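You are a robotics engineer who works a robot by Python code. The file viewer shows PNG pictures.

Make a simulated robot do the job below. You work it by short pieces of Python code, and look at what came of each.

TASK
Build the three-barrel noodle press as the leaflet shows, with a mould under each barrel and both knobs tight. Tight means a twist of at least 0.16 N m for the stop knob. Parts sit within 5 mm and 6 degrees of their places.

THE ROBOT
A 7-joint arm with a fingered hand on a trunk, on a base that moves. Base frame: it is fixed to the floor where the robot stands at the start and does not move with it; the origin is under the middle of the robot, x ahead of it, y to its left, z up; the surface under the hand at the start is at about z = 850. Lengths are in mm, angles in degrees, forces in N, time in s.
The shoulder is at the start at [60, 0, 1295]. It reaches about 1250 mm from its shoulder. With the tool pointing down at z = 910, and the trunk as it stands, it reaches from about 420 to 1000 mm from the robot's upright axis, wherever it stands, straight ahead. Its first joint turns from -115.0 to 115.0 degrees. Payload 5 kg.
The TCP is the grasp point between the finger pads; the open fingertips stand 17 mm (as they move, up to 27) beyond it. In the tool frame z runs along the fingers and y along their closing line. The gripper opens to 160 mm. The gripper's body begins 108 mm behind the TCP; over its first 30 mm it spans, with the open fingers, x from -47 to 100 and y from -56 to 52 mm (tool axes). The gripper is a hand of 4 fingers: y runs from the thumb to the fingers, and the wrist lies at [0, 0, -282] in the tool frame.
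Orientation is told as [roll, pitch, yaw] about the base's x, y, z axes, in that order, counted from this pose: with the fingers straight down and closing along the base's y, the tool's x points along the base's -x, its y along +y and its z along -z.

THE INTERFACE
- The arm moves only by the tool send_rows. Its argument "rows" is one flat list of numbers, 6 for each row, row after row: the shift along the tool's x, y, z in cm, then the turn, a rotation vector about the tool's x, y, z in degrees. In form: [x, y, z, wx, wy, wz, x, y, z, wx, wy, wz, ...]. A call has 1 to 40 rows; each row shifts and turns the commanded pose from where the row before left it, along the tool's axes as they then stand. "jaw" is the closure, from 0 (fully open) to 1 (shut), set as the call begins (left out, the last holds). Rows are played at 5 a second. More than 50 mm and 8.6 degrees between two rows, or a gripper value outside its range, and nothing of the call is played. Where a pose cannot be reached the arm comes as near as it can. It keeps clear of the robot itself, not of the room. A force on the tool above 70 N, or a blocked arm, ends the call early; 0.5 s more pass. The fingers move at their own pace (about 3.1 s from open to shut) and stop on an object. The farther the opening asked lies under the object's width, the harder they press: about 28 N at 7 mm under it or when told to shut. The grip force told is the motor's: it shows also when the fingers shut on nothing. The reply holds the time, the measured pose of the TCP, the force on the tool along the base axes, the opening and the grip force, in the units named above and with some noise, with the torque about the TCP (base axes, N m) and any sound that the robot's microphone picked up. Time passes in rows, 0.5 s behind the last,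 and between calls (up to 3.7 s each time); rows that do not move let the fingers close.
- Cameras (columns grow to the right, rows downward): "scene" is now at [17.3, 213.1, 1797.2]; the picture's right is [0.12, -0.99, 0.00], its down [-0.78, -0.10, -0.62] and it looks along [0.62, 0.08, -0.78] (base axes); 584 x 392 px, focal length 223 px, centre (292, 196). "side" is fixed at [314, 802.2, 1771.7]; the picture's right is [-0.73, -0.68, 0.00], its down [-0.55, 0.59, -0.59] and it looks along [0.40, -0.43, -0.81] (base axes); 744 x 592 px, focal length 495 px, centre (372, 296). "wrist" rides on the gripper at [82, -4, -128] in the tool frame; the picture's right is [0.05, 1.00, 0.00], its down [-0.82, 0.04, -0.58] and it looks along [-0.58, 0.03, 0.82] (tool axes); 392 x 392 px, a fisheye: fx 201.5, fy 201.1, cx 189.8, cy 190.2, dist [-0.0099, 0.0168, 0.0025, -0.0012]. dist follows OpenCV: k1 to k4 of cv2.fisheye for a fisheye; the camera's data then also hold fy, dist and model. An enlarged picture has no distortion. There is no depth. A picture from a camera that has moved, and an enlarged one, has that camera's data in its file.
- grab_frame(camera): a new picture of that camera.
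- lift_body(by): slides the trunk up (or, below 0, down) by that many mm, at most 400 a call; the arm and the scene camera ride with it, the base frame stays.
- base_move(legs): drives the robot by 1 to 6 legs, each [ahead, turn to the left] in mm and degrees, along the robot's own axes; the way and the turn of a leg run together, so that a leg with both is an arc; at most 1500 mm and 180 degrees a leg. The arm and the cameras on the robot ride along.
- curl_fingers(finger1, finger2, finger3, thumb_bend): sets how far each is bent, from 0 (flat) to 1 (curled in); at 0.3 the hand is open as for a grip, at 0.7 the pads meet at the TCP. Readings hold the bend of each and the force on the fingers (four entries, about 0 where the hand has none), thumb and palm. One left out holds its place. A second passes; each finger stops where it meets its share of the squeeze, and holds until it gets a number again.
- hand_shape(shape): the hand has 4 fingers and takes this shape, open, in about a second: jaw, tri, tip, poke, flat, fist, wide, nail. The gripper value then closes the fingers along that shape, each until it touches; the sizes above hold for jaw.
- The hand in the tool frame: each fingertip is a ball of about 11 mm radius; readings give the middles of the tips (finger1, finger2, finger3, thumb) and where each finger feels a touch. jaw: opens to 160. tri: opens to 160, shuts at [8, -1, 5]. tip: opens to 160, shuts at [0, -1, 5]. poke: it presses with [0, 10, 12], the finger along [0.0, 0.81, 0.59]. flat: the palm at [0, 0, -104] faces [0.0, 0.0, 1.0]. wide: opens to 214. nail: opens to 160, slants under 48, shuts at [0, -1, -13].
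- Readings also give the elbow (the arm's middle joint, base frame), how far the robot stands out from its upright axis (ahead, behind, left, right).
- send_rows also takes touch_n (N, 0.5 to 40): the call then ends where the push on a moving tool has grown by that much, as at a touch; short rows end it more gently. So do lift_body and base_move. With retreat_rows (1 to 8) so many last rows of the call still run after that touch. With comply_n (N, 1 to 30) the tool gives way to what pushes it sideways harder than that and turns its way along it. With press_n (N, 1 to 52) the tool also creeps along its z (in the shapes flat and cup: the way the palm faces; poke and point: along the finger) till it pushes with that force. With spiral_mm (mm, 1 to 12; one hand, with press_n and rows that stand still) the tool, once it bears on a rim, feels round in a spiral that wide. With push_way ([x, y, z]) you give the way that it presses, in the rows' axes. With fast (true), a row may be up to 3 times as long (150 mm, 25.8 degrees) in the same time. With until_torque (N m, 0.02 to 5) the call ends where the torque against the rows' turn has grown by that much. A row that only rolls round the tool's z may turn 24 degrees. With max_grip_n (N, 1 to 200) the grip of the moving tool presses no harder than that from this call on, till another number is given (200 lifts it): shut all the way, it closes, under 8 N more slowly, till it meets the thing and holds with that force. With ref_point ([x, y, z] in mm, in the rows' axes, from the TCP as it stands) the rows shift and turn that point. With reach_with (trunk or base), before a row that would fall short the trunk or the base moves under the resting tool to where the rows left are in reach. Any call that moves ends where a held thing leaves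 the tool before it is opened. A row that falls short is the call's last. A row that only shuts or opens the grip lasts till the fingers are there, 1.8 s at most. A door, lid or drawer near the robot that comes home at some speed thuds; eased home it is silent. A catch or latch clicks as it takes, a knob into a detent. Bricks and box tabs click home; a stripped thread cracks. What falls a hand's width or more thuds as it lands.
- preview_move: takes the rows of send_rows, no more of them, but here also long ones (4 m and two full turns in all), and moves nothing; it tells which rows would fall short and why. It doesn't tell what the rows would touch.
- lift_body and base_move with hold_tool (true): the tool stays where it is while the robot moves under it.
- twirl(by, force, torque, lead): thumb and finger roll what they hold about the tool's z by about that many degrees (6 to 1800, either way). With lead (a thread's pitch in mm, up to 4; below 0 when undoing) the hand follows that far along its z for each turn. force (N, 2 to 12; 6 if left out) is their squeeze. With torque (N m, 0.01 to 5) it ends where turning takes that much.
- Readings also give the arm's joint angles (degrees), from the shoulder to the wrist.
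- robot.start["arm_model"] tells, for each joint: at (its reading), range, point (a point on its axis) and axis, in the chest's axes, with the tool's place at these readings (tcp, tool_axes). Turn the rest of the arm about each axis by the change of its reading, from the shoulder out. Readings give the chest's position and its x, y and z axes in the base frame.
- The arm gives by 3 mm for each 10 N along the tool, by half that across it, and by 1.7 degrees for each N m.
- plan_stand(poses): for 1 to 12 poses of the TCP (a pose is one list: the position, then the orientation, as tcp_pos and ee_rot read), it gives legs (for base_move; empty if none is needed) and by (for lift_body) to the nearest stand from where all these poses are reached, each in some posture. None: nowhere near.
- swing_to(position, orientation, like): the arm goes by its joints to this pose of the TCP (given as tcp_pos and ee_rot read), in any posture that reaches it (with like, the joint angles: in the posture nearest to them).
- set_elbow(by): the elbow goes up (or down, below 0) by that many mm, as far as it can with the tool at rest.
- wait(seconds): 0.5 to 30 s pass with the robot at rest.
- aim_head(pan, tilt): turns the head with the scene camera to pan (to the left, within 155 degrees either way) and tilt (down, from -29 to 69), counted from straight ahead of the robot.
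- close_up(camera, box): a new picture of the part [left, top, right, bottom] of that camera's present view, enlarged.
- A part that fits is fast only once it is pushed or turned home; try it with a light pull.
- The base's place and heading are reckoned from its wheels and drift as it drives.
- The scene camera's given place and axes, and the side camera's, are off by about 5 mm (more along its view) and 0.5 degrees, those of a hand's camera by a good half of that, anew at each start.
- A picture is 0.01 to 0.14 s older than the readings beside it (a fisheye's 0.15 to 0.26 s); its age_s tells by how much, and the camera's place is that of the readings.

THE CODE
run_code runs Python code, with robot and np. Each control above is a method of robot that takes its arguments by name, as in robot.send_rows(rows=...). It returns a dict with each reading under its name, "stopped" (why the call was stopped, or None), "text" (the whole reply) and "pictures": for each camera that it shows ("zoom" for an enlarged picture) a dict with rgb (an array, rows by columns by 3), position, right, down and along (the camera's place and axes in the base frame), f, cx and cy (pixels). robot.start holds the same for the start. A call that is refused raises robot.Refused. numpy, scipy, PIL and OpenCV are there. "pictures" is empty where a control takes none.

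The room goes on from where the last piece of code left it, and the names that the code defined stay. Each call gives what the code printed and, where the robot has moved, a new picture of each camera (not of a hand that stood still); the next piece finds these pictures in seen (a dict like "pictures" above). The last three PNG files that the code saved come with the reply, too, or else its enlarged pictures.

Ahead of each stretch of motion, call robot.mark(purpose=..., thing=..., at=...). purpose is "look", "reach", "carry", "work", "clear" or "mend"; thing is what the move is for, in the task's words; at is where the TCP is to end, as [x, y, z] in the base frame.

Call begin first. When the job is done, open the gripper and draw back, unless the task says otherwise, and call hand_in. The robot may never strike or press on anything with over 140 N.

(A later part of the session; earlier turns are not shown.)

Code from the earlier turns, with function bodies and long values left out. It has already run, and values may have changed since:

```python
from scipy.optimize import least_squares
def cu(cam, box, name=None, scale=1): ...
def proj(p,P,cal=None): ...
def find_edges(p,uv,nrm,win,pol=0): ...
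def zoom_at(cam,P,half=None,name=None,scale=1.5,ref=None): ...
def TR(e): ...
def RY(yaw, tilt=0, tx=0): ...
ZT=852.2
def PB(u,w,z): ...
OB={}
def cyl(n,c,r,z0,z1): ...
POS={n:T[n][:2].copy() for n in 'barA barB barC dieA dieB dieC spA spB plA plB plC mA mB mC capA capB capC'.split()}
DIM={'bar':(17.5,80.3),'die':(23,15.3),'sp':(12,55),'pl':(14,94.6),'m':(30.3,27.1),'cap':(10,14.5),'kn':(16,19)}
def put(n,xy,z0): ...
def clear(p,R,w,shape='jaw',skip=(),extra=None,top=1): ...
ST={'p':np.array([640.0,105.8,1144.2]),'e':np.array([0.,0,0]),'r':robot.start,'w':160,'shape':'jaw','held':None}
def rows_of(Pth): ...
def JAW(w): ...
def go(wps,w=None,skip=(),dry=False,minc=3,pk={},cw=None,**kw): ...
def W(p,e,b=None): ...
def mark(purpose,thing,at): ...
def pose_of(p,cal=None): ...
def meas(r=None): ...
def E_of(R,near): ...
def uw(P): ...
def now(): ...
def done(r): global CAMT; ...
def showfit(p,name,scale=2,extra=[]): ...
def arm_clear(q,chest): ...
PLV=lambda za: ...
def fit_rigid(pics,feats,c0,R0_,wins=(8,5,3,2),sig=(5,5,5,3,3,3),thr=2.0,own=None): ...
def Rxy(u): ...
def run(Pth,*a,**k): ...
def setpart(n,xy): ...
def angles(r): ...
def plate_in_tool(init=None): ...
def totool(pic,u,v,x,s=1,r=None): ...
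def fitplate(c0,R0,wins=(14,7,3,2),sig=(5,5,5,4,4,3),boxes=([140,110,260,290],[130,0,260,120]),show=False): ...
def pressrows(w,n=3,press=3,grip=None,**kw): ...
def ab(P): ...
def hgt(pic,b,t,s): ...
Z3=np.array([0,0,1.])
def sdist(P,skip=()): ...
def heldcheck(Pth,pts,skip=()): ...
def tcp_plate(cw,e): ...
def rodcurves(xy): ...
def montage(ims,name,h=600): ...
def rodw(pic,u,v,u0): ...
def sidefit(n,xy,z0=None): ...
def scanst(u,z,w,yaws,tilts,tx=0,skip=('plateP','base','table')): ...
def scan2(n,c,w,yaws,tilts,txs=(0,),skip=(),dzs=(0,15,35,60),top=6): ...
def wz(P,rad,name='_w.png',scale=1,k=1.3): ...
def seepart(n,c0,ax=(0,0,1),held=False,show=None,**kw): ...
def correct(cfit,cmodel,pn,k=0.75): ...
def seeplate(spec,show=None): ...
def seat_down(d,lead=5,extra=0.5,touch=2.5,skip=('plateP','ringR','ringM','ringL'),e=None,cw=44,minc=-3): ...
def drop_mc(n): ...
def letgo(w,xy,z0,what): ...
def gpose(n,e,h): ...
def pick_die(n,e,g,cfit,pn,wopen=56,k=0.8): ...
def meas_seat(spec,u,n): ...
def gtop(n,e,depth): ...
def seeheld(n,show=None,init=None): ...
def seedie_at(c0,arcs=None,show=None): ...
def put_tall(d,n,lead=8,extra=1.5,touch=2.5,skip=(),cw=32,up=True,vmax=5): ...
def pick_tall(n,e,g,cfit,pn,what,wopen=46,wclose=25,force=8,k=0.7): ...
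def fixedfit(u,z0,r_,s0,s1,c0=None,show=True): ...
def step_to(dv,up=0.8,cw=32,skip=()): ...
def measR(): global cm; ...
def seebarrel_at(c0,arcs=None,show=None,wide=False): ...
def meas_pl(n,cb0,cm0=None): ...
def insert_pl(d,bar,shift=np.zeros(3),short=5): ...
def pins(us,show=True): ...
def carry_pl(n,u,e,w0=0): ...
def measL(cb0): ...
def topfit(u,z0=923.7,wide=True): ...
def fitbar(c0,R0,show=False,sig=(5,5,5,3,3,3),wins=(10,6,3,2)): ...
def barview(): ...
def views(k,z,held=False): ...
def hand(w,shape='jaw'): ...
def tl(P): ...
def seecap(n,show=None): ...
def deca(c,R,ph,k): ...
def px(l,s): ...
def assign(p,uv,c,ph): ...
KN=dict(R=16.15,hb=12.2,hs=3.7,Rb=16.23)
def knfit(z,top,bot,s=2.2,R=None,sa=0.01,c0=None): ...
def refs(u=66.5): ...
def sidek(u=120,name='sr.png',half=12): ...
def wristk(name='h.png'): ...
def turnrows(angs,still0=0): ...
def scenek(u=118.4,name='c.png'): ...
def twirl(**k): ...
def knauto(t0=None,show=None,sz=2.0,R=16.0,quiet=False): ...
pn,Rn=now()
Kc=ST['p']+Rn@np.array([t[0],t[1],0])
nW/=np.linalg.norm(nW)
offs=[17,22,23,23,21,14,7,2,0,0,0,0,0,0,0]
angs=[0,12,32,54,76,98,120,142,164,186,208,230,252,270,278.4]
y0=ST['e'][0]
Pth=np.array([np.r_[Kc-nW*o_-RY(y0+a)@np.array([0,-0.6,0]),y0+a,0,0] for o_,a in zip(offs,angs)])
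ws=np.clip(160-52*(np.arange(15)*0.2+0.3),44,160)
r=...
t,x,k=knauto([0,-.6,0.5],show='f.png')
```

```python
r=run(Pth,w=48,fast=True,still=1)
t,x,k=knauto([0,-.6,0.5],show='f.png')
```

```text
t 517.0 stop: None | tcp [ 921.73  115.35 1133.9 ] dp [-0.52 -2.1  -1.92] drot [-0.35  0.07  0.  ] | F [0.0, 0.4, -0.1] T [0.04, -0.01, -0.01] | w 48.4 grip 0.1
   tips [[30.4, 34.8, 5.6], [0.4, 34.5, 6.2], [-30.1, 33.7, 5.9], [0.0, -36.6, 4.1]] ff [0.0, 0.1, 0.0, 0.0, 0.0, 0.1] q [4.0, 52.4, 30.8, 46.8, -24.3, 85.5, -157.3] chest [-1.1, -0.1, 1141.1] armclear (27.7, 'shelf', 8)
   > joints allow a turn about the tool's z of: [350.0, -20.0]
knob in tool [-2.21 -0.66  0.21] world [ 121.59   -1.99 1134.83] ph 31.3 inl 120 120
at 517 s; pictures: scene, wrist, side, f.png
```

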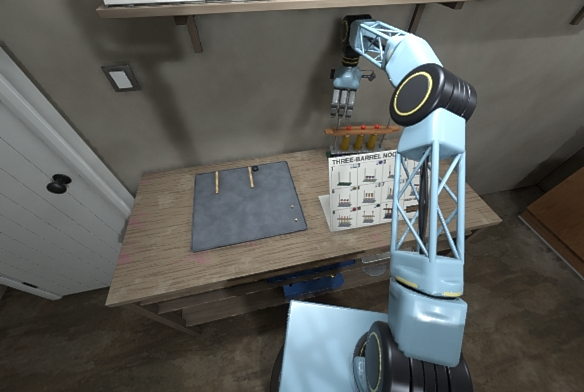

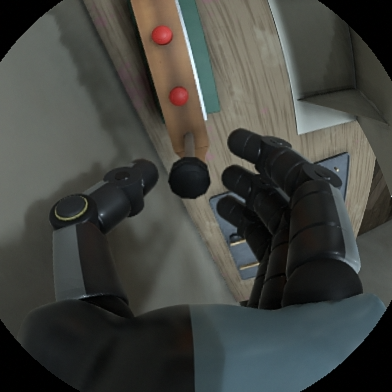

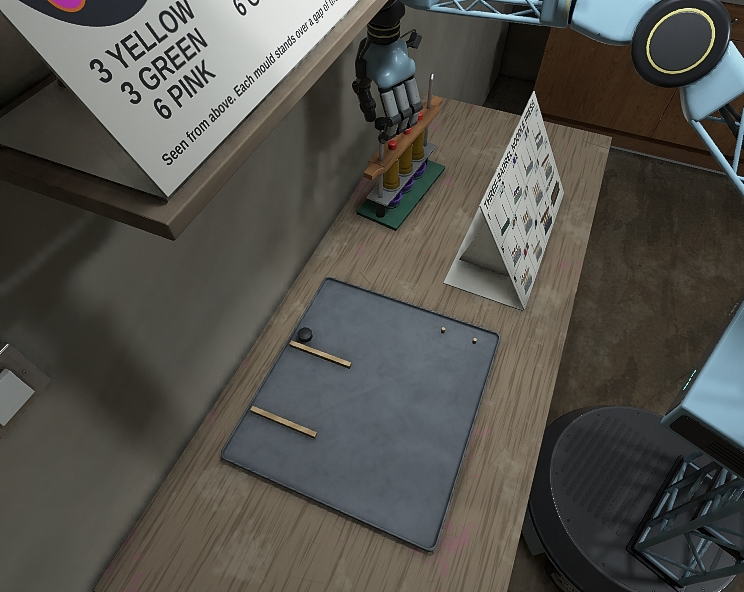

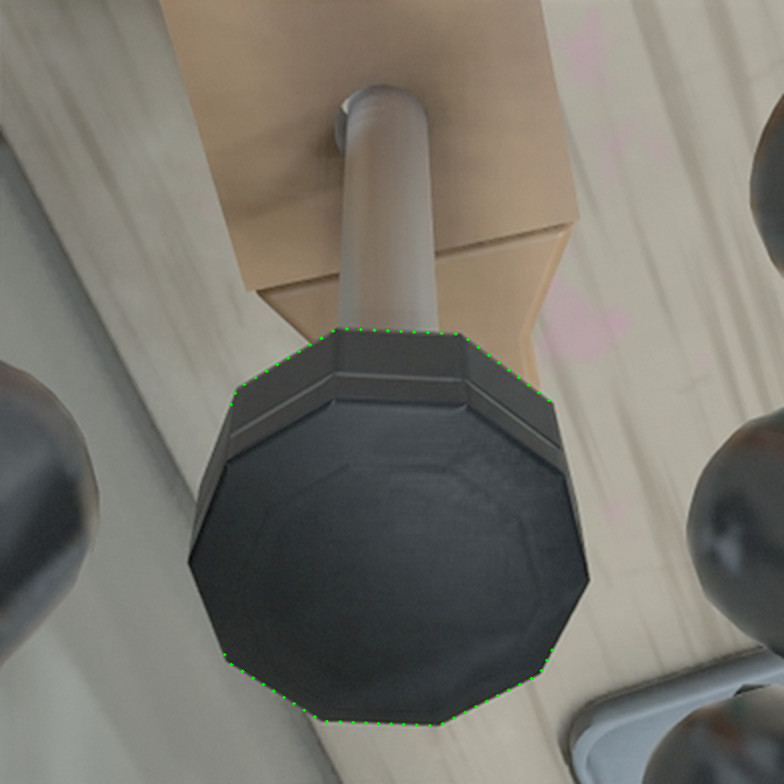

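```python
mark('work','black knob: screw down on the left rod',ST['p']-Z3*7)
PITCH=1.25
def prof(total,vmax=23,ramp=(9,17)):
    n=int(np.ceil(max(0,abs(total)-2*sum(ramp))/vmax)); v=np.array(list(ramp)+[vmax]*n+list(ramp[::-1]),float); return v*total/v.sum()
def raw(rows,w=None,**kw):
    off=meas()[0]-ST['p']; R0=meas()[1]
    if w is not None: kw['jaw']=JAW(w); ST['w']=w
    r=robot.send_rows(rows=[float(v) for v in np.ravel(rows)],**kw); done(r)
    p,Rm=meas(); ST['p']=p-np.clip(off,-1,1)
    turn=float(np.sum(np.array(rows)[:,5])); near=ST['e']-[turn,0,0]
    y=np.degrees(np.arctan2(-Rm[1,0],-Rm[0,0]))
    if r['stopped']: near=ST['e']-[turn/2,0,0]
    y+=360*np.round((near[0]-y)/360); ST['e']=np.array(E_of(Rm,[y,0,0]))
    print('t',r['t'],'stop',r['stopped'],'tcp',p.round(1),'e',ST['e'].round(1),'F',r['contact_force'],'T',r['torque'],'w',r['gripper_width'],'g',r['grasp_force'],'ff',r['finger forces'],'q',np.round(r['joint angles']).tolist(),arm_clear(r['joint angles'],r['chest position']),[l for l in r['text'].split('\n') if 'heard' in l])
    return r
def stroke(t,total=200,tq=0.14,force=10,comply=2,tgt=(-0.3,-0.7,0.3)):
    d=np.array(t)-np.array(tgt)
    rows=[np.r_[d/10,0,0,0],np.zeros(6),np.zeros(6)]+[np.r_[0,0,PITCH*a/3600,0,0,a] for a in prof(total)]
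    kw=dict(comply_n=comply) if comply else {}
    return raw(rows,w=12,max_grip_n=force,until_torque=tq,**kw)
print(prof(200)); r=stroke(t)
print(r['fingertips'],r['touch'])
t,x,k=knauto([0,-.6,0.5],show='f.png'); zc=scenek()
```

```text
[ 8.45 15.96 21.6  21.6  21.6  21.6  21.6  21.6  21.6  15.96  8.45]
t 521.5 stop None tcp [ 921.5  116.  1132.2] e [-115.1    0.1    0.1] F [-4.5, -1.3, -0.9] T [-0.07, -0.03, 0.02] w 26.4 g 10.5 ff [0.1, 3.9, 0.0, 0.0, 8.2, 0.0] q [-9.0, 50.0, -4.0, 47.0, 3.0, 83.0, 31.0] (25.2, 'shelf', 7) []
[[29.7, 19.3, 5.3], [0.1, 24.4, 6.5], [-29.9, 19.0, 5.0], [0.2, -24.5, 3.6]] [None, [-1.3, 15.5, 6.6], None, [1.3, -15.2, 1.1]]
knob in tool [ 0.17  0.62 -0.28] world [ 119.63   -1.67 1133.14] ph 14.6 inl 117 120
at 522 s; pictures: scene, wrist, side, f.png, c.png
```

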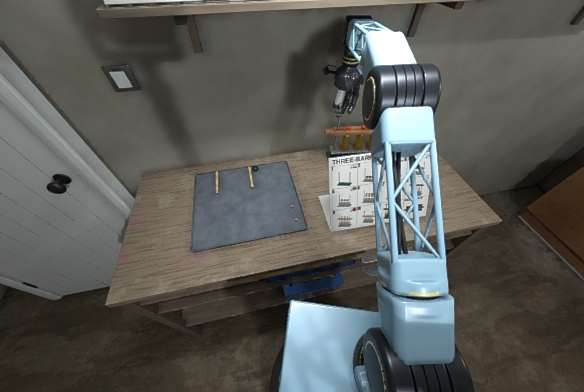

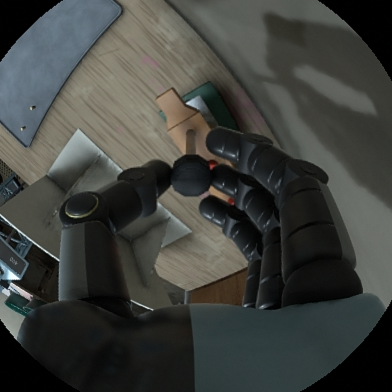

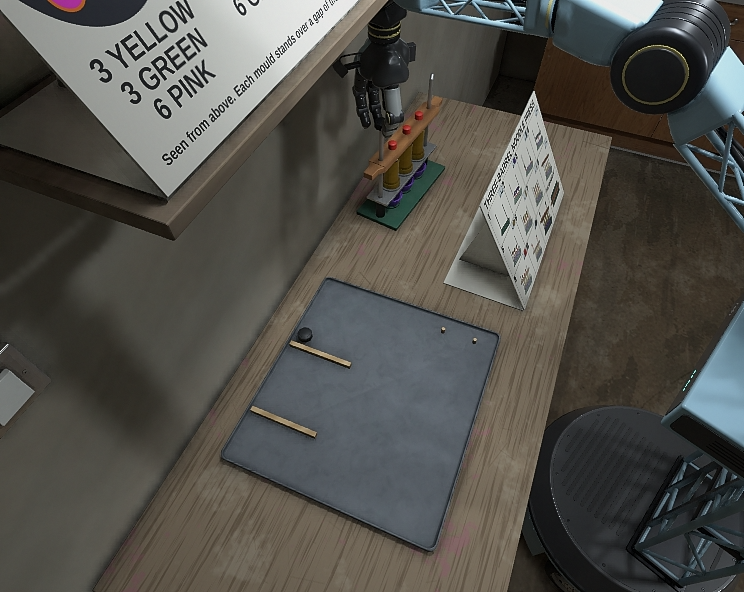

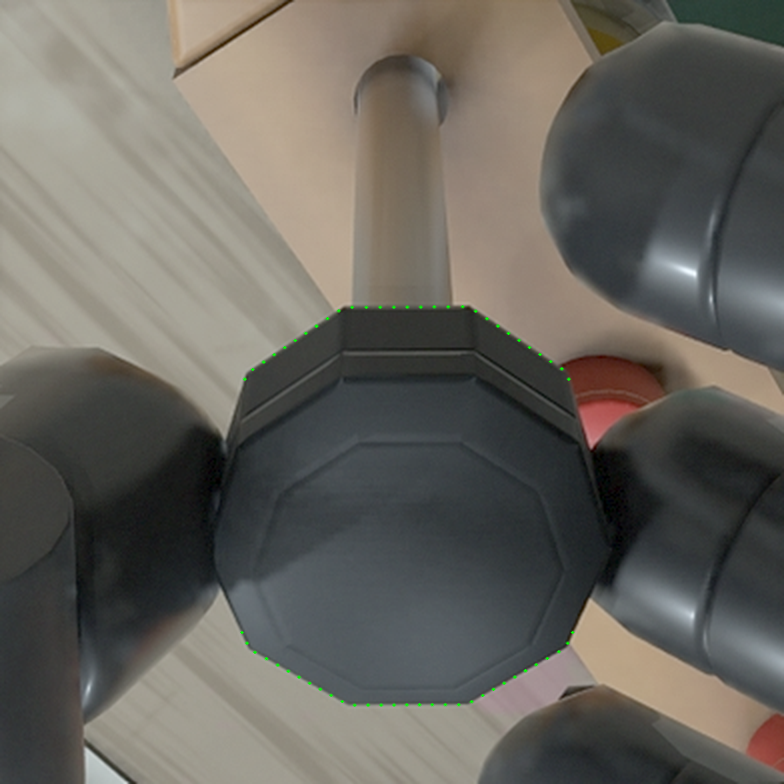

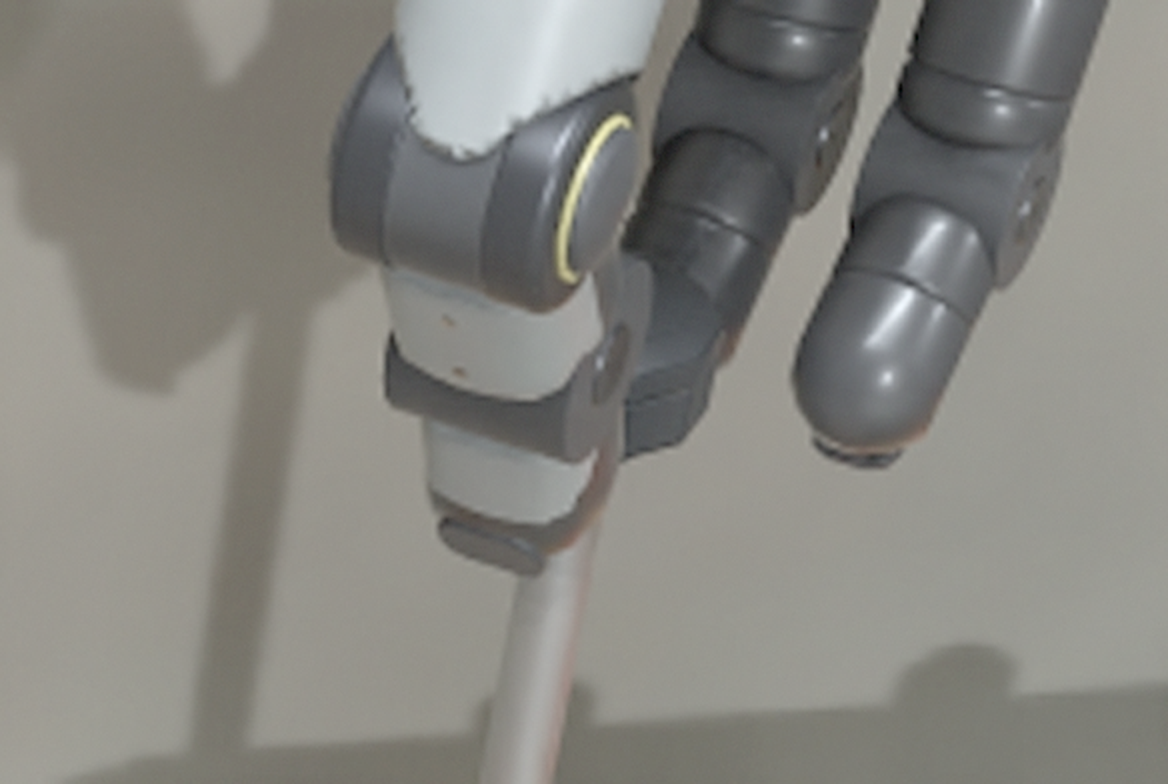

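```python
def back(y1=85,w=45):
    total=ST['e'][0]-y1
    rows=[np.zeros(6)]+[np.r_[0,0,0,0,0,a] for a in prof(total)]
    return raw(rows,w=w)
def cycle(n,y1=85,y2=-115,**kw):
    for i in range(n):
        r=back(y1)
        if r['stopped']: return r
        t,x,k=knauto([0,-.6,0.3])
        if k<85 or np.abs(t-[0,-.7,.3]).max()>4 or np.abs(ST['e'][1:]).max()>1.5: print('check'); return r
        r=stroke(t,total=ST['e'][0]-y2,**kw)
        if r['stopped'] or 'heard' in r['text']: return r
    return r
r=cycle(3)
t,x,k=knauto([0,-.6,0.5],show='f.png'); zc=scenek(); zs=sidek()
```

```text
t 526.5 stop None tcp [ 923.2  115.5 1132.4] e [85.3 -0.3  0.1] F [-0.9, -1.0, 0.1] T [-0.01, -0.03, -0.01] w 44.5 g 0.0 ff [0.1, 0.0, 0.0, 0.1, 0.0, 0.0] q [4.0, 52.0, 30.0, 47.0, -24.0, 85.0, -158.0] (29.4, 'shelf', 8) []
knob in tool [-3.55  0.52 -0.66] world [ 120.01   -2.48 1133.26] ph 14.7 inl 120 120
t 531.1 stop None tcp [ 923.8  115.5 1132.4] e [-115.7    0.1    0. ] F [-4.9, 0.7, -0.5] T [0.01, -0.04, 0.01] w 21.0 g 10.0 ff [0.0, 5.4, 0.0, 0.0, 9.1, 0.1] q [-10.0, 50.0, -5.0, 46.0, 4.0, 84.0, 31.0] (25.0, 'shelf', 7) []
t 535.2 stop None tcp [ 922.3  114.7 1133.7] e [85.5 -0.2  0.1] F [0.2, -0.1, -1.1] T [-0.02, 0.0, -0.04] w 46.0 g 0.0 ff [0.0, 0.0, 0.1, 0.0, 0.1, 0.0] q [4.0, 52.0, 30.0, 47.0, -24.0, 85.0, -158.0] (28.0, 'shelf', 8) []
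knob in tool [-3.33  0.03  1.33] world [ 121.12   -0.98 1132.02] ph 0.3 inl 120 120
t 539.7 stop None tcp [ 922.7  114.7 1131.7] e [-115.1    0.3   -0.4] F [-3.2, -0.8, -1.1] T [-0.01, -0.03, -0.01] w 26.9 g 10.0 ff [0.0, 4.8, 0.0, 0.1, 7.6, 0.0] q [-10.0, 50.0, -6.0, 47.0, 4.0, 83.0, 31.0] (25.4, 'shelf', 7) []
t 543.9 stop None tcp [ 922.5  114.4 1132.3] e [85.1 -0.2  0.1] F [0.6, 0.2, -0.1] T [-0.02, 0.0, 0.0] w 44.1 g 0.0 ff [0.1, 0.1, 0.0, 0.0, 0.0, 0.0] q [4.0, 52.0, 30.0, 47.0, -23.0, 85.0, -158.0] (28.6, 'shelf', 8) []
knob in tool [-4.09 -0.1   0.56] world [ 121.18   -1.25 1132.46] ph 19.5 inl 120 120
check
knob in tool [-4.09 -0.1   0.56] world [ 121.19   -1.25 1132.46] ph 19.5 inl 120 120
at 544 s; pictures: scene, wrist, side, f.png, c.png, sr.png
```

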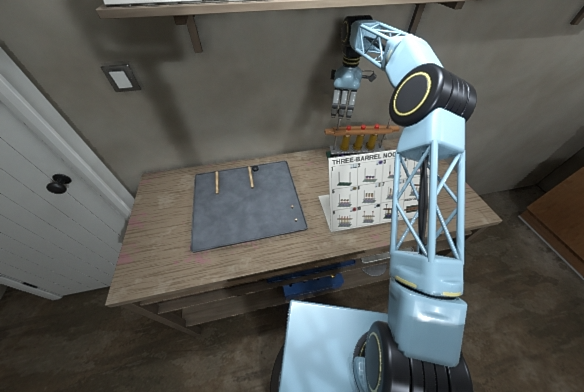

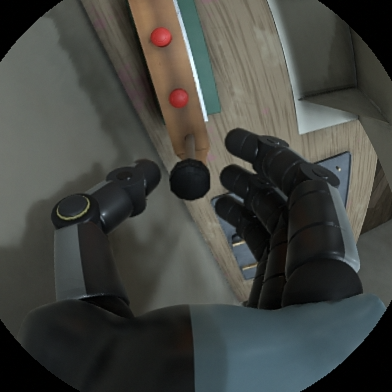

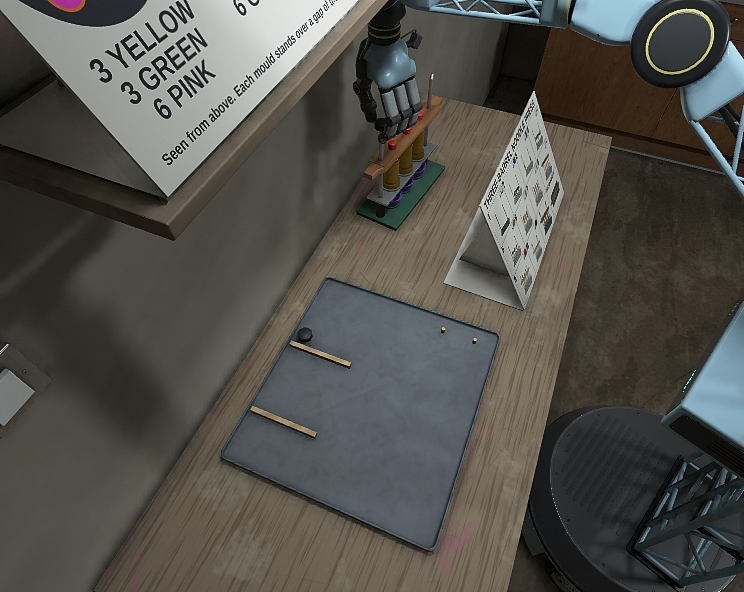

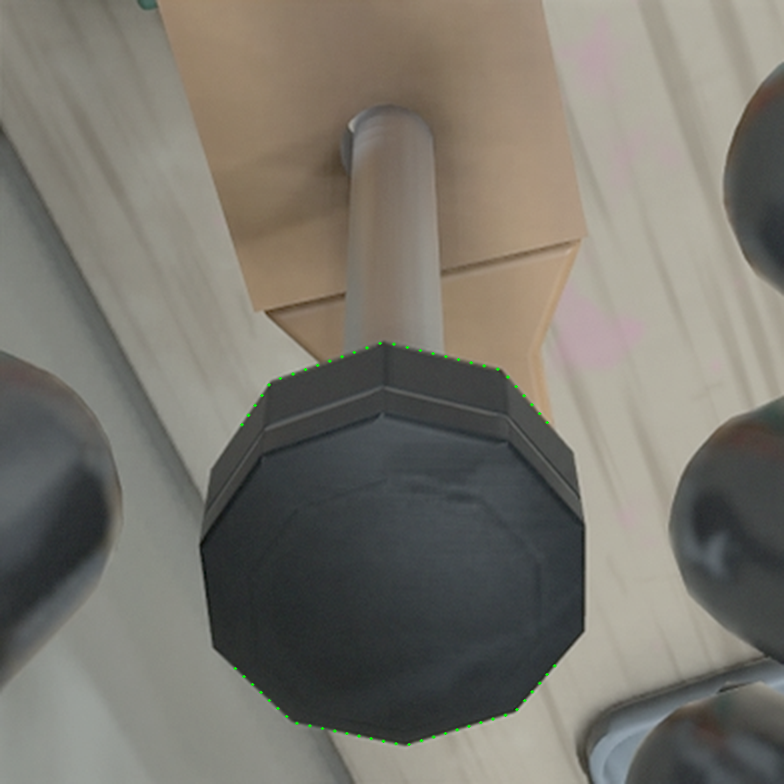

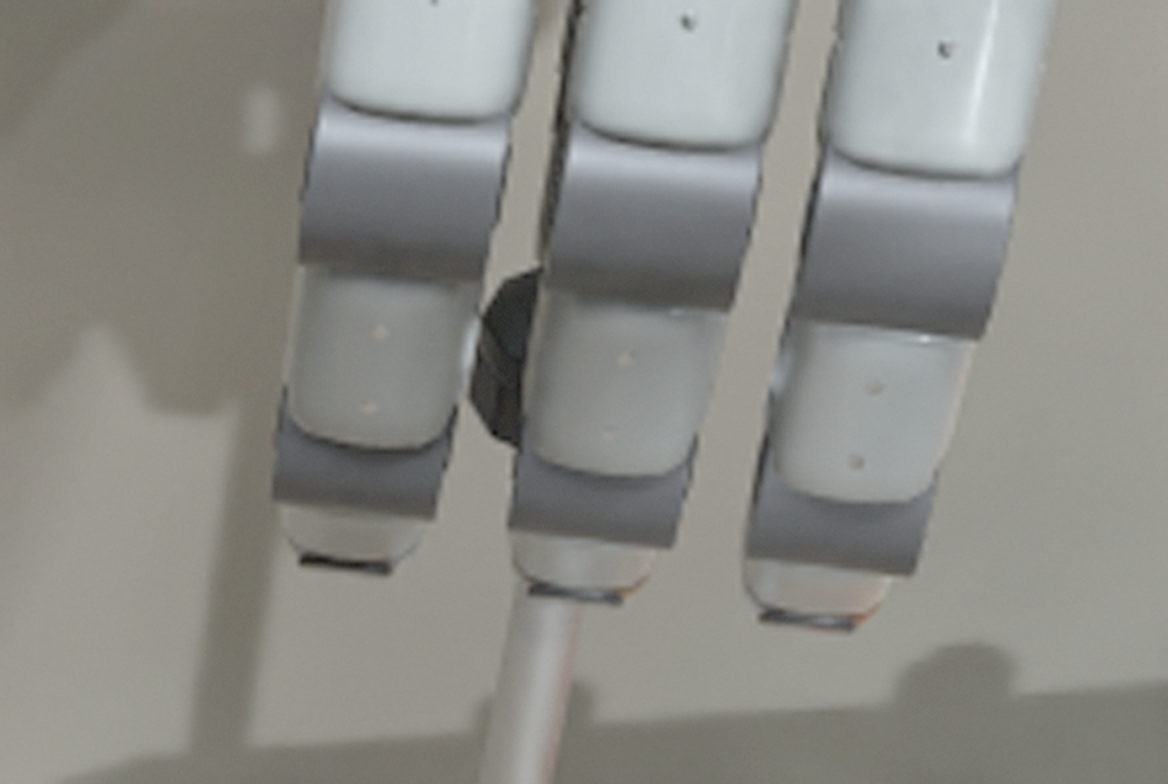

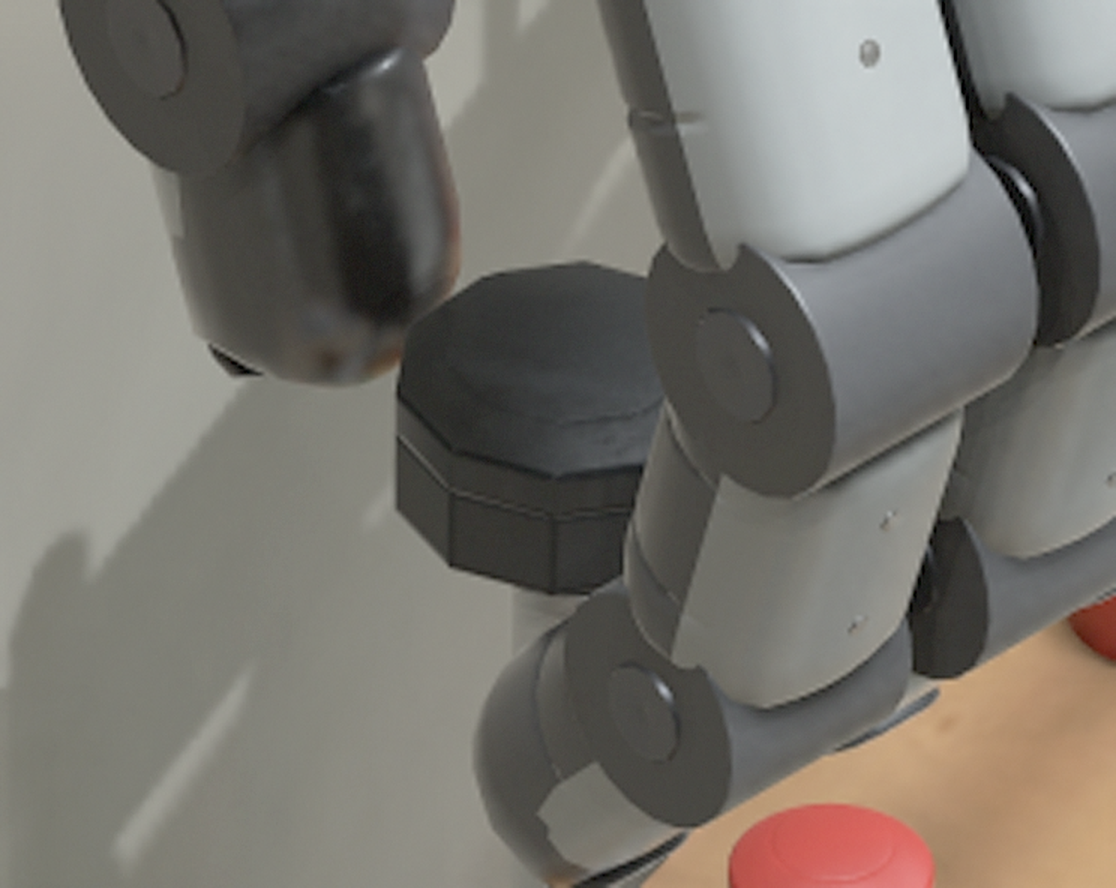

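```python
DRIFT=np.array([0.3,3.4,0])
def rollrows(angs,drift,feed=0):
    y=ST['e'][0]; tot=np.sum(angs); rows=[]
    for a in angs:
        d=RY(y).T@(drift*a/tot); rows.append(np.r_[d[0]/10,d[1]/10,feed*a/3600,0,0,a]); y-=a
    return rows
def back(y1=85,w=45):
    total=ST['e'][0]-y1
    return raw([np.zeros(6)]+rollrows(prof(total),DRIFT*abs(total)/200),w=w)
def stroke(t,total=200,tq=0.14,force=10,comply=2,tgt=(-0.3,-0.7,0.3),pr=None):
    d=np.array(t)-np.array(tgt); d=np.where(np.abs(d)<0.5,0,d)
    rows=[np.r_[d/10,0,0,0],np.zeros(6)]+rollrows(prof(total) if pr is None else pr,-DRIFT*0.8*total/200,PITCH)
    kw=dict(comply_n=comply) if comply else {}
    return raw(rows,w=12,max_grip_n=force,until_torque=tq,**kw)
r=stroke(t,total=ST['e'][0]+115)
if not r['stopped']: r=cycle(3)
t,x,k=knauto([0,-.6,0.5],show='f.png'); zc=scenek(); zs=sidek()
```

```text
t 548.2 stop None tcp [ 922.3  114.3 1130.4] e [-115.1   -0.1   -0.3] F [-5.6, 0.5, 0.5] T [-0.06, -0.04, 0.04] w 25.6 g 10.1 ff [0.0, 3.8, 0.0, 0.0, 9.4, 0.1] q [-10.0, 50.0, -6.0, 48.0, 4.0, 82.0, 31.0] (26.5, 'shelf', 7) []
t 553.3 stop None tcp [ 924.2  117.5 1132. ] e [85.  -0.3  0.1] F [0.3, 0.4, 1.2] T [-0.02, -0.01, -0.01] w 45.3 g 0.0 ff [0.0, 0.1, 0.0, 0.0, 0.1, 0.1] q [4.0, 52.0, 29.0, 47.0, -23.0, 85.0, -158.0] (30.4, 'shelf', 8) []
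knob in tool [-1.34  1.21  0.19] world [ 122.01   -1.45 1132.77] ph 3.1 inl 120 120
t 557.7 stop None tcp [ 922.   114.6 1130.8] e [-115.     0.2   -0.1] F [-4.1, -0.9, -0.1] T [0.05, 0.0, 0.0] w 25.0 g 9.4 ff [0.0, 3.9, 0.0, 0.0, 8.0, 0.0] q [-10.0, 50.0, -6.0, 47.0, 4.0, 83.0, 30.0] (27.0, 'shelf', 7) []
t 562.3 stop None tcp [ 924.5  117.7 1131. ] e [84.8 -0.3 -0.2] F [0.2, 0.2, 0.1] T [-0.04, 0.0, 0.03] w 45.6 g 0.2 ff [0.1, 0.0, 0.1, 0.0, 0.1, 0.0] q [3.0, 53.0, 29.0, 46.0, -23.0, 85.0, -158.0] (30.4, 'shelf', 8) []
knob in tool [-1.89  0.64  1.32] world [ 121.72   -2.55 1129.52] ph 28.7 inl 120 120
t 565.8 stop stopped in row 8: the torque grew by the amount asked; the commanded pose is now the measured one tcp [ 927.   114.3 1129.3] e [-19.3  -0.1  -0. ] F [3.0, -1.3, 0.0] T [0.05, -0.04, 0.04] w 23.7 g 10.6 ff [0.0, 6.0, 0.1, 0.0, 7.1, 0.1] q [-3.0, 51.0, 11.0, 46.0, -9.0, 84.0, -60.0] (29.4, 'shelf', 7) []
knob in tool [ 2.64  1.13 -1.15] world [ 119.28   -0.58 1130.63] ph 34.8 inl 119 120
at 566 s; pictures: scene, wrist, side, f.png, c.png, sr.png
```

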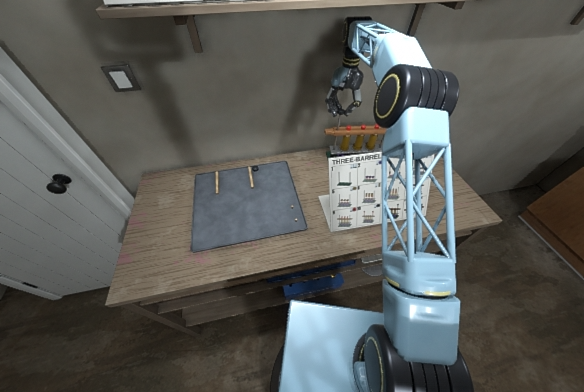

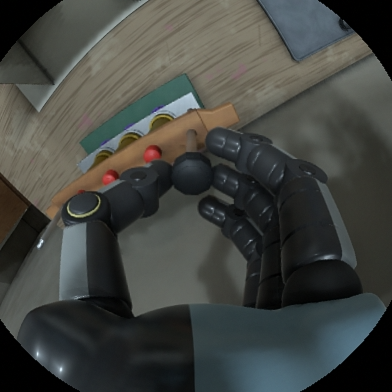

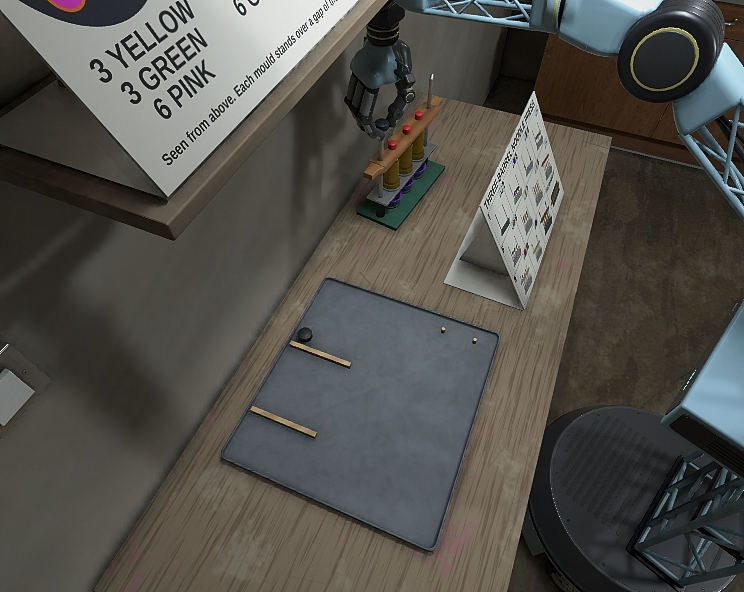

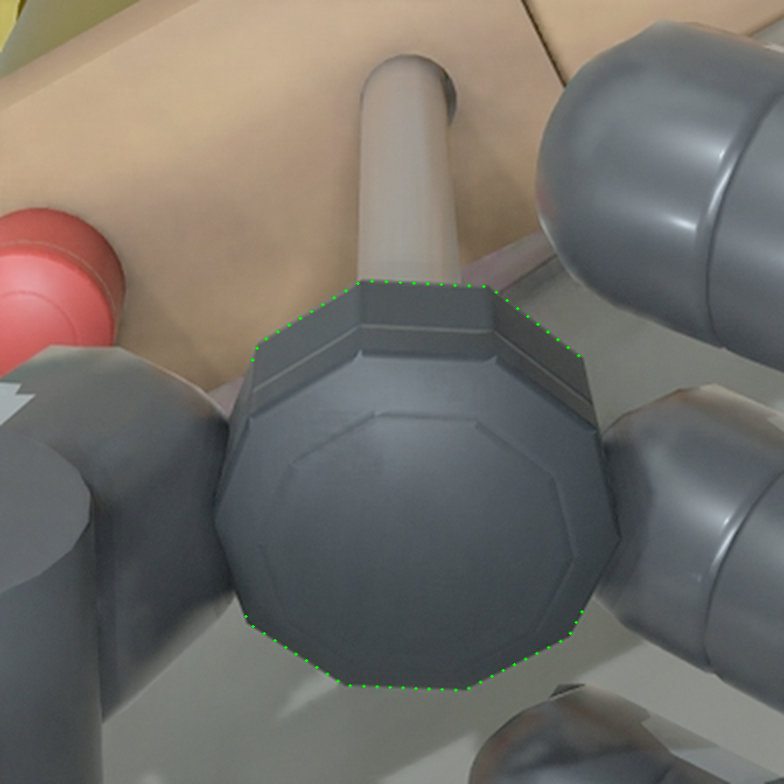

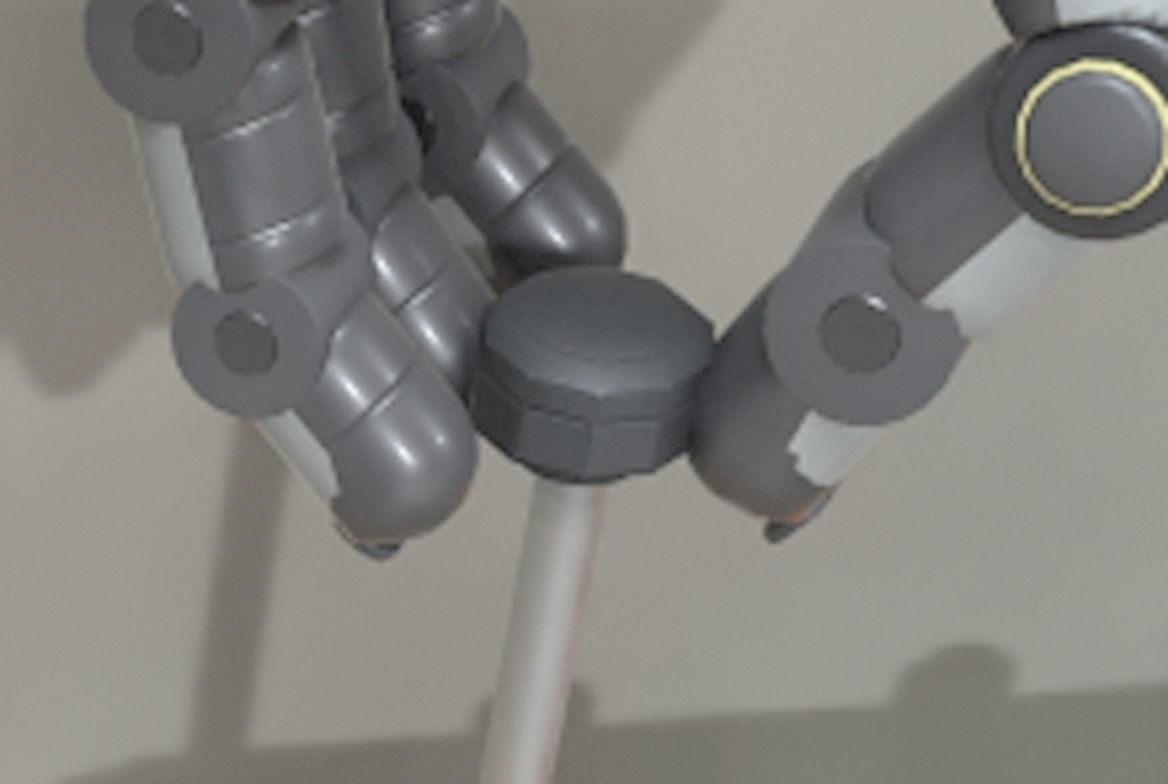

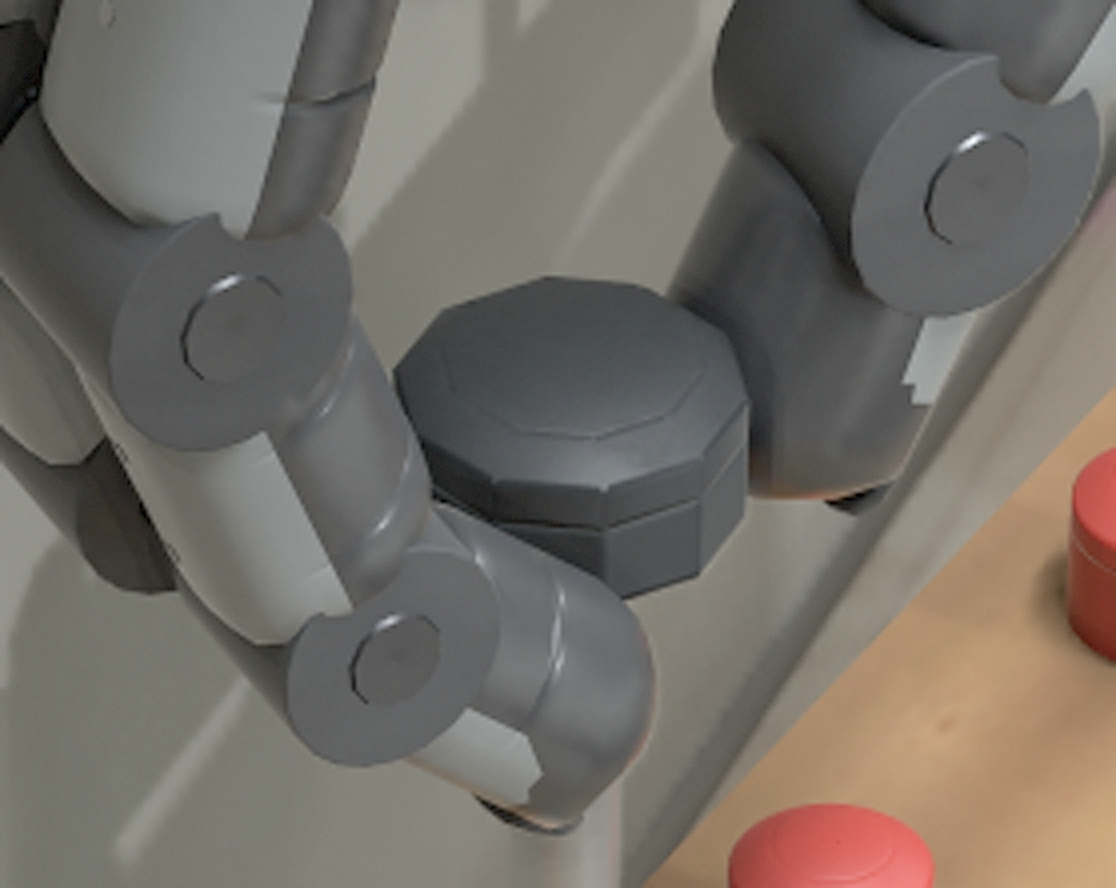

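```python
mark('work','black knob: tighten on the left rod',ST['p'])
r=raw([np.zeros(6)]*2,w=5,max_grip_n=20)
T0=r['torque'][2]
r=raw(rollrows([2]*20,np.zeros(3),PITCH),until_torque=0.18)
print(r['text'])
t,x,k=knauto([2.5,1,-1],show='f.png')
```

```text
t 566.5 stop None tcp [ 927.5  112.7 1128.2] e [-19.3  -0.1  -0.1] F [0.1, -3.7, 0.1] T [0.16, -0.04, 0.1] w 21.2 g 19.9 ff [0.1, 12.0, 0.0, 0.0, 15.3, 0.0] q [-3.0, 51.0, 11.0, 46.0, -9.0, 83.0, -60.0] (29.0, 'shelf', 7) []
t 572.5 stop stopped in row 15: the torque grew by the amount asked; the commanded pose is now the measured one tcp [ 928.6  109.3 1127. ] e [-46.7   0.3  -0. ] F [1.4, -4.1, 0.2] T [0.06, -0.05, 0.18] w 19.4 g 19.4 ff [2.6, 9.0, 0.0, 0.0, 15.8, 0.0] q [-5.0, 51.0, 6.0, 46.0, -5.0, 83.0, -34.0] (29.3, 'shelf', 7) []
t: 572.5
tcp_pos: [930.8, 108.5, 1129.6]
ee_rot: [0.1, -0.4, -46.5]
contact_force: [1.4, -4.1, 0.2]
torque: [0.06, -0.05, 0.18]
gripper_width: 19.4
grasp_force: 19.4
shape: jaw
bend: [0.7, 0.64, 0.71, 0.65]
finger forces: [2.6, 9.0, 0.0, 0.0, 15.8, 0.0]
fingertips: [[30.6, 12.3, 2.4], [0.4, 22.5, 5.9], [-30.6, 11.3, 2.4], [-0.2, -21.4, 4.6]]
touch: [[22.0, 9.0, 0.4], [2.4, 15.5, 5.7], -, [3.1, -13.3, 1.4]]
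joint angles: [-4.9, 50.7, 6.1, 46.2, -5.1, 83.0, -34.3]
elbow: [470.0, 38.7, 1422.0]
joints allow a turn about the tool's z of: [220.0, -150.0]
trunk travel left (down, up): [-496.0, 494.0]
robot x, y, heading: [-0.1, -4.0, -0.3]
stands out: [1009.0, 310.0, 350.0, 350.0]
chest position: [-0.9, -0.6, 1141.1]
chest axes: [[1.0, -0.0011, -0.0002], [0.0011, 1.0, 0.0003], [0.0002, -0.0003, 1.0]]
head pan, tilt: [7.2, 51.5]
stopped in row 15: the torque grew by the amount asked; the commanded pose is now the measured one
knob in tool [ 7.05  2.01 -2.67] world [ 119.21   -0.18 1129.98] ph 29.4 inl 93 120
at 573 s; pictures: scene, wrist, side, f.png
```

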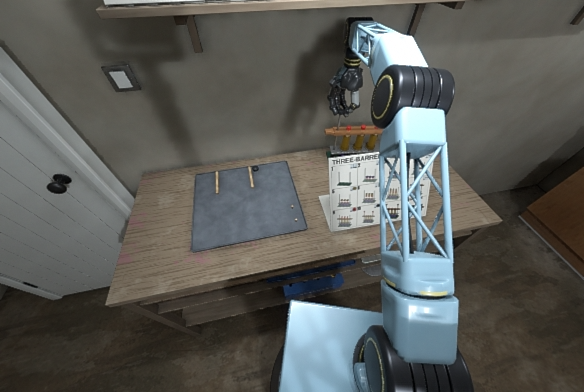

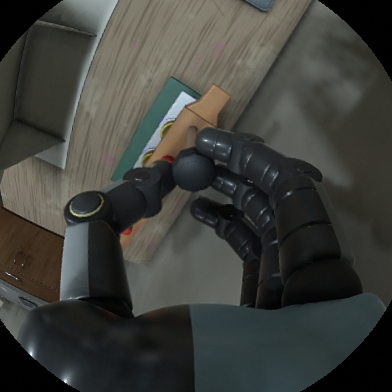

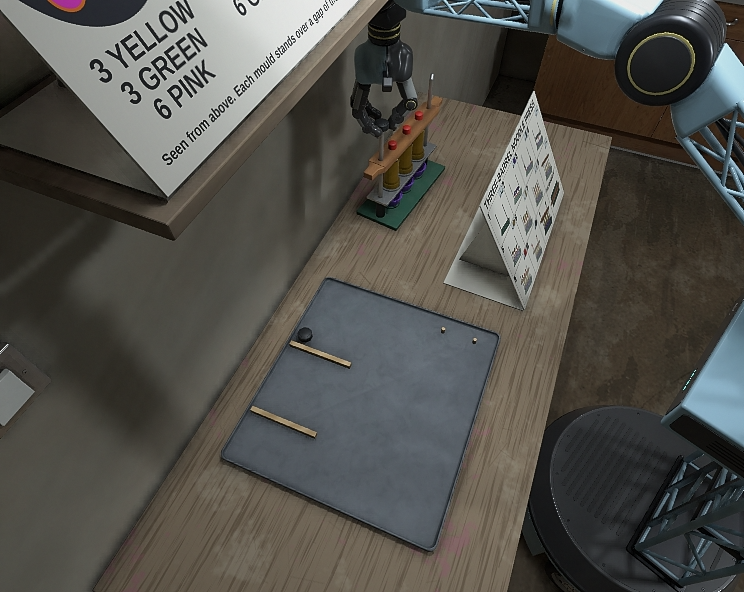

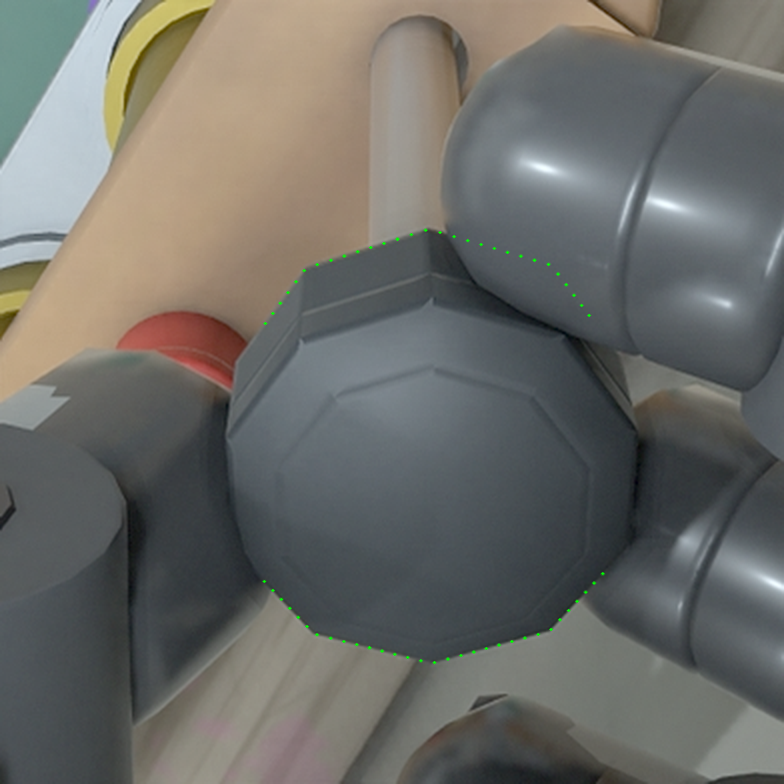

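```python
def tq(n=4,t=None):
    T=[];F=[]
    for i in range(n):
        r=robot.wait(seconds=0.5); done(r); T.append(r['torque']); F.append(r['mean force'])
    T=np.array(T); F=np.mean(F,0); Tz=T[:,2].mean()
    if t is not None:
        rr=meas()[1]@np.array([t[0],t[1],0])/1000; Tz-=rr[0]*F[1]-rr[1]*F[0]
    print('Tz',T[:,2],'F',F.round(1),'about the knob',round(Tz,3)); return Tz
tq(4,t)
```

```text
Tz [0.22 0.18 0.19 0.2 ] F [ 1.5 -2.6  0. ] about the knob 0.199
at 575 s; pictures: scene, wrist, side
```

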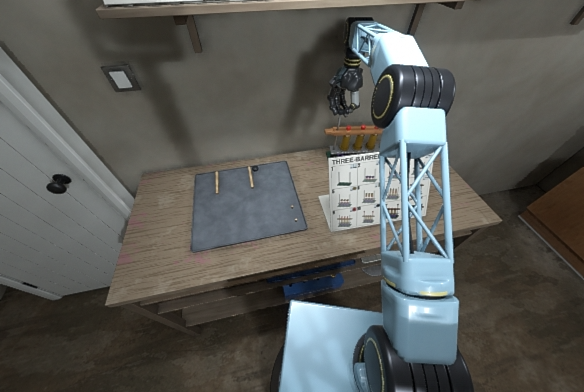

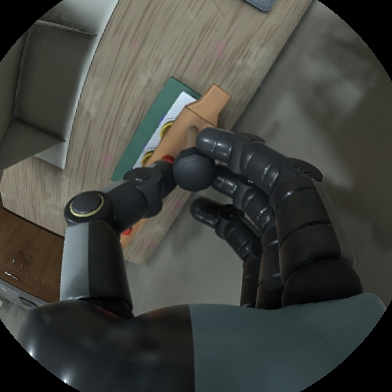

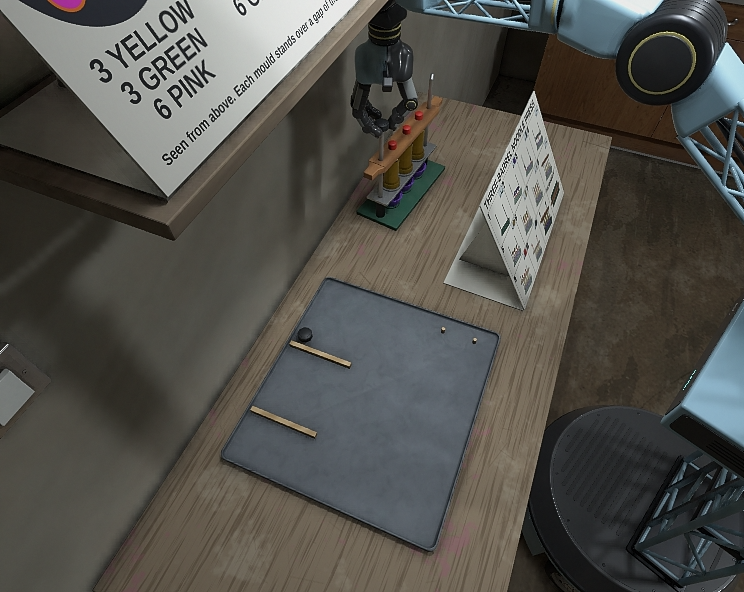

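```python
drop_mc('knB'); ST['held']=None; OB.pop('kn',None); cyl('knL',PB(118.4,0,0)[:2],16.2,1116,1136)
DIM['kn']=(16.2,21); POS['knA']=np.array([799.8,494.7]); put('knA',POS['knA'],ZT)
az=232; yK=az-90-360; uK=np.array([np.cos(np.radians(az)),np.sin(np.radians(az)),0])
eK=np.array([yK,0,-3.5]); gK=np.r_[POS['knA'],ZT+33]+uK*24; hK=gK+Z3*22
e0=ST['e'].copy(); p0=ST['p'].copy(); xa=RY(*e0)[:,0]; print(xa,p0,e0)
wps=[W(p0+xa*75+RY(*e0)[:,1]*2,[e0[0],0,0],30),W(PB(290,-110,1085),[-125,0,-1],80),W(hK+np.array([-25,-35,60]),[yK+22,0,-3],50),W(hK,eK)]
P_=go(wps,cw=76,pk=dict(vmax=40,acc=10,wmax=8.4),dry=True)
print(clear(gK,RY(*eK),76,'jaw',top=5)); print(clear(np.r_[gK[:2],ZT+22],RY(yK,0,-1),42,'jaw',top=5,skip=('knA',)))
zs=zoom_at('side',np.r_[POS['knA'],ZT+10],half=20,name='sr.png')
```

```text
[-0.69  0.73 -0.  ] [ 929.12  110.34 1127.98] [-46.67   0.27  -0.04]
rows 26 hand [(15.8, 'knA', 25, [0.0, -51.0, 4.0]), (17.9, 'wall', 0, [-30.0, 64.0, -56.0]), (20.9, 'knL', 1, [0.0, 48.0, 6.0]), (93.1, 'shelf', 11, [0.0, 0.0, -282.0])] arm (25.8, 'shelf', 8) q_end [-45.  62. -27.  57.  24.  69. 150.] j7 -33 150 ikerr 0.0001
[(-1.3, 'knA', [0.0, -51.0, 4.0]), (1.0, 'rim3', [6.0, -50.0, 16.0]), (3.7, 'stick1', [0.0, -51.0, 4.0]), (12.3, 'table', [6.0, -50.0, 16.0]), (32.6, 'wall', [38.0, -45.0, -155.0])]
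[(0.7, 'rim3', [0.0, -34.0, 4.0]), (3.0, 'table', [6.0, 30.0, 18.0]), (6.3, 'stick1', [0.0, -34.0, 4.0]), (38.1, 'wall', [88.0, -4.0, -140.0]), (90.3, 'rim0', [30.0, 49.0, -16.0])]
at 575 s; pictures: scene, wrist, side, sr.png
```

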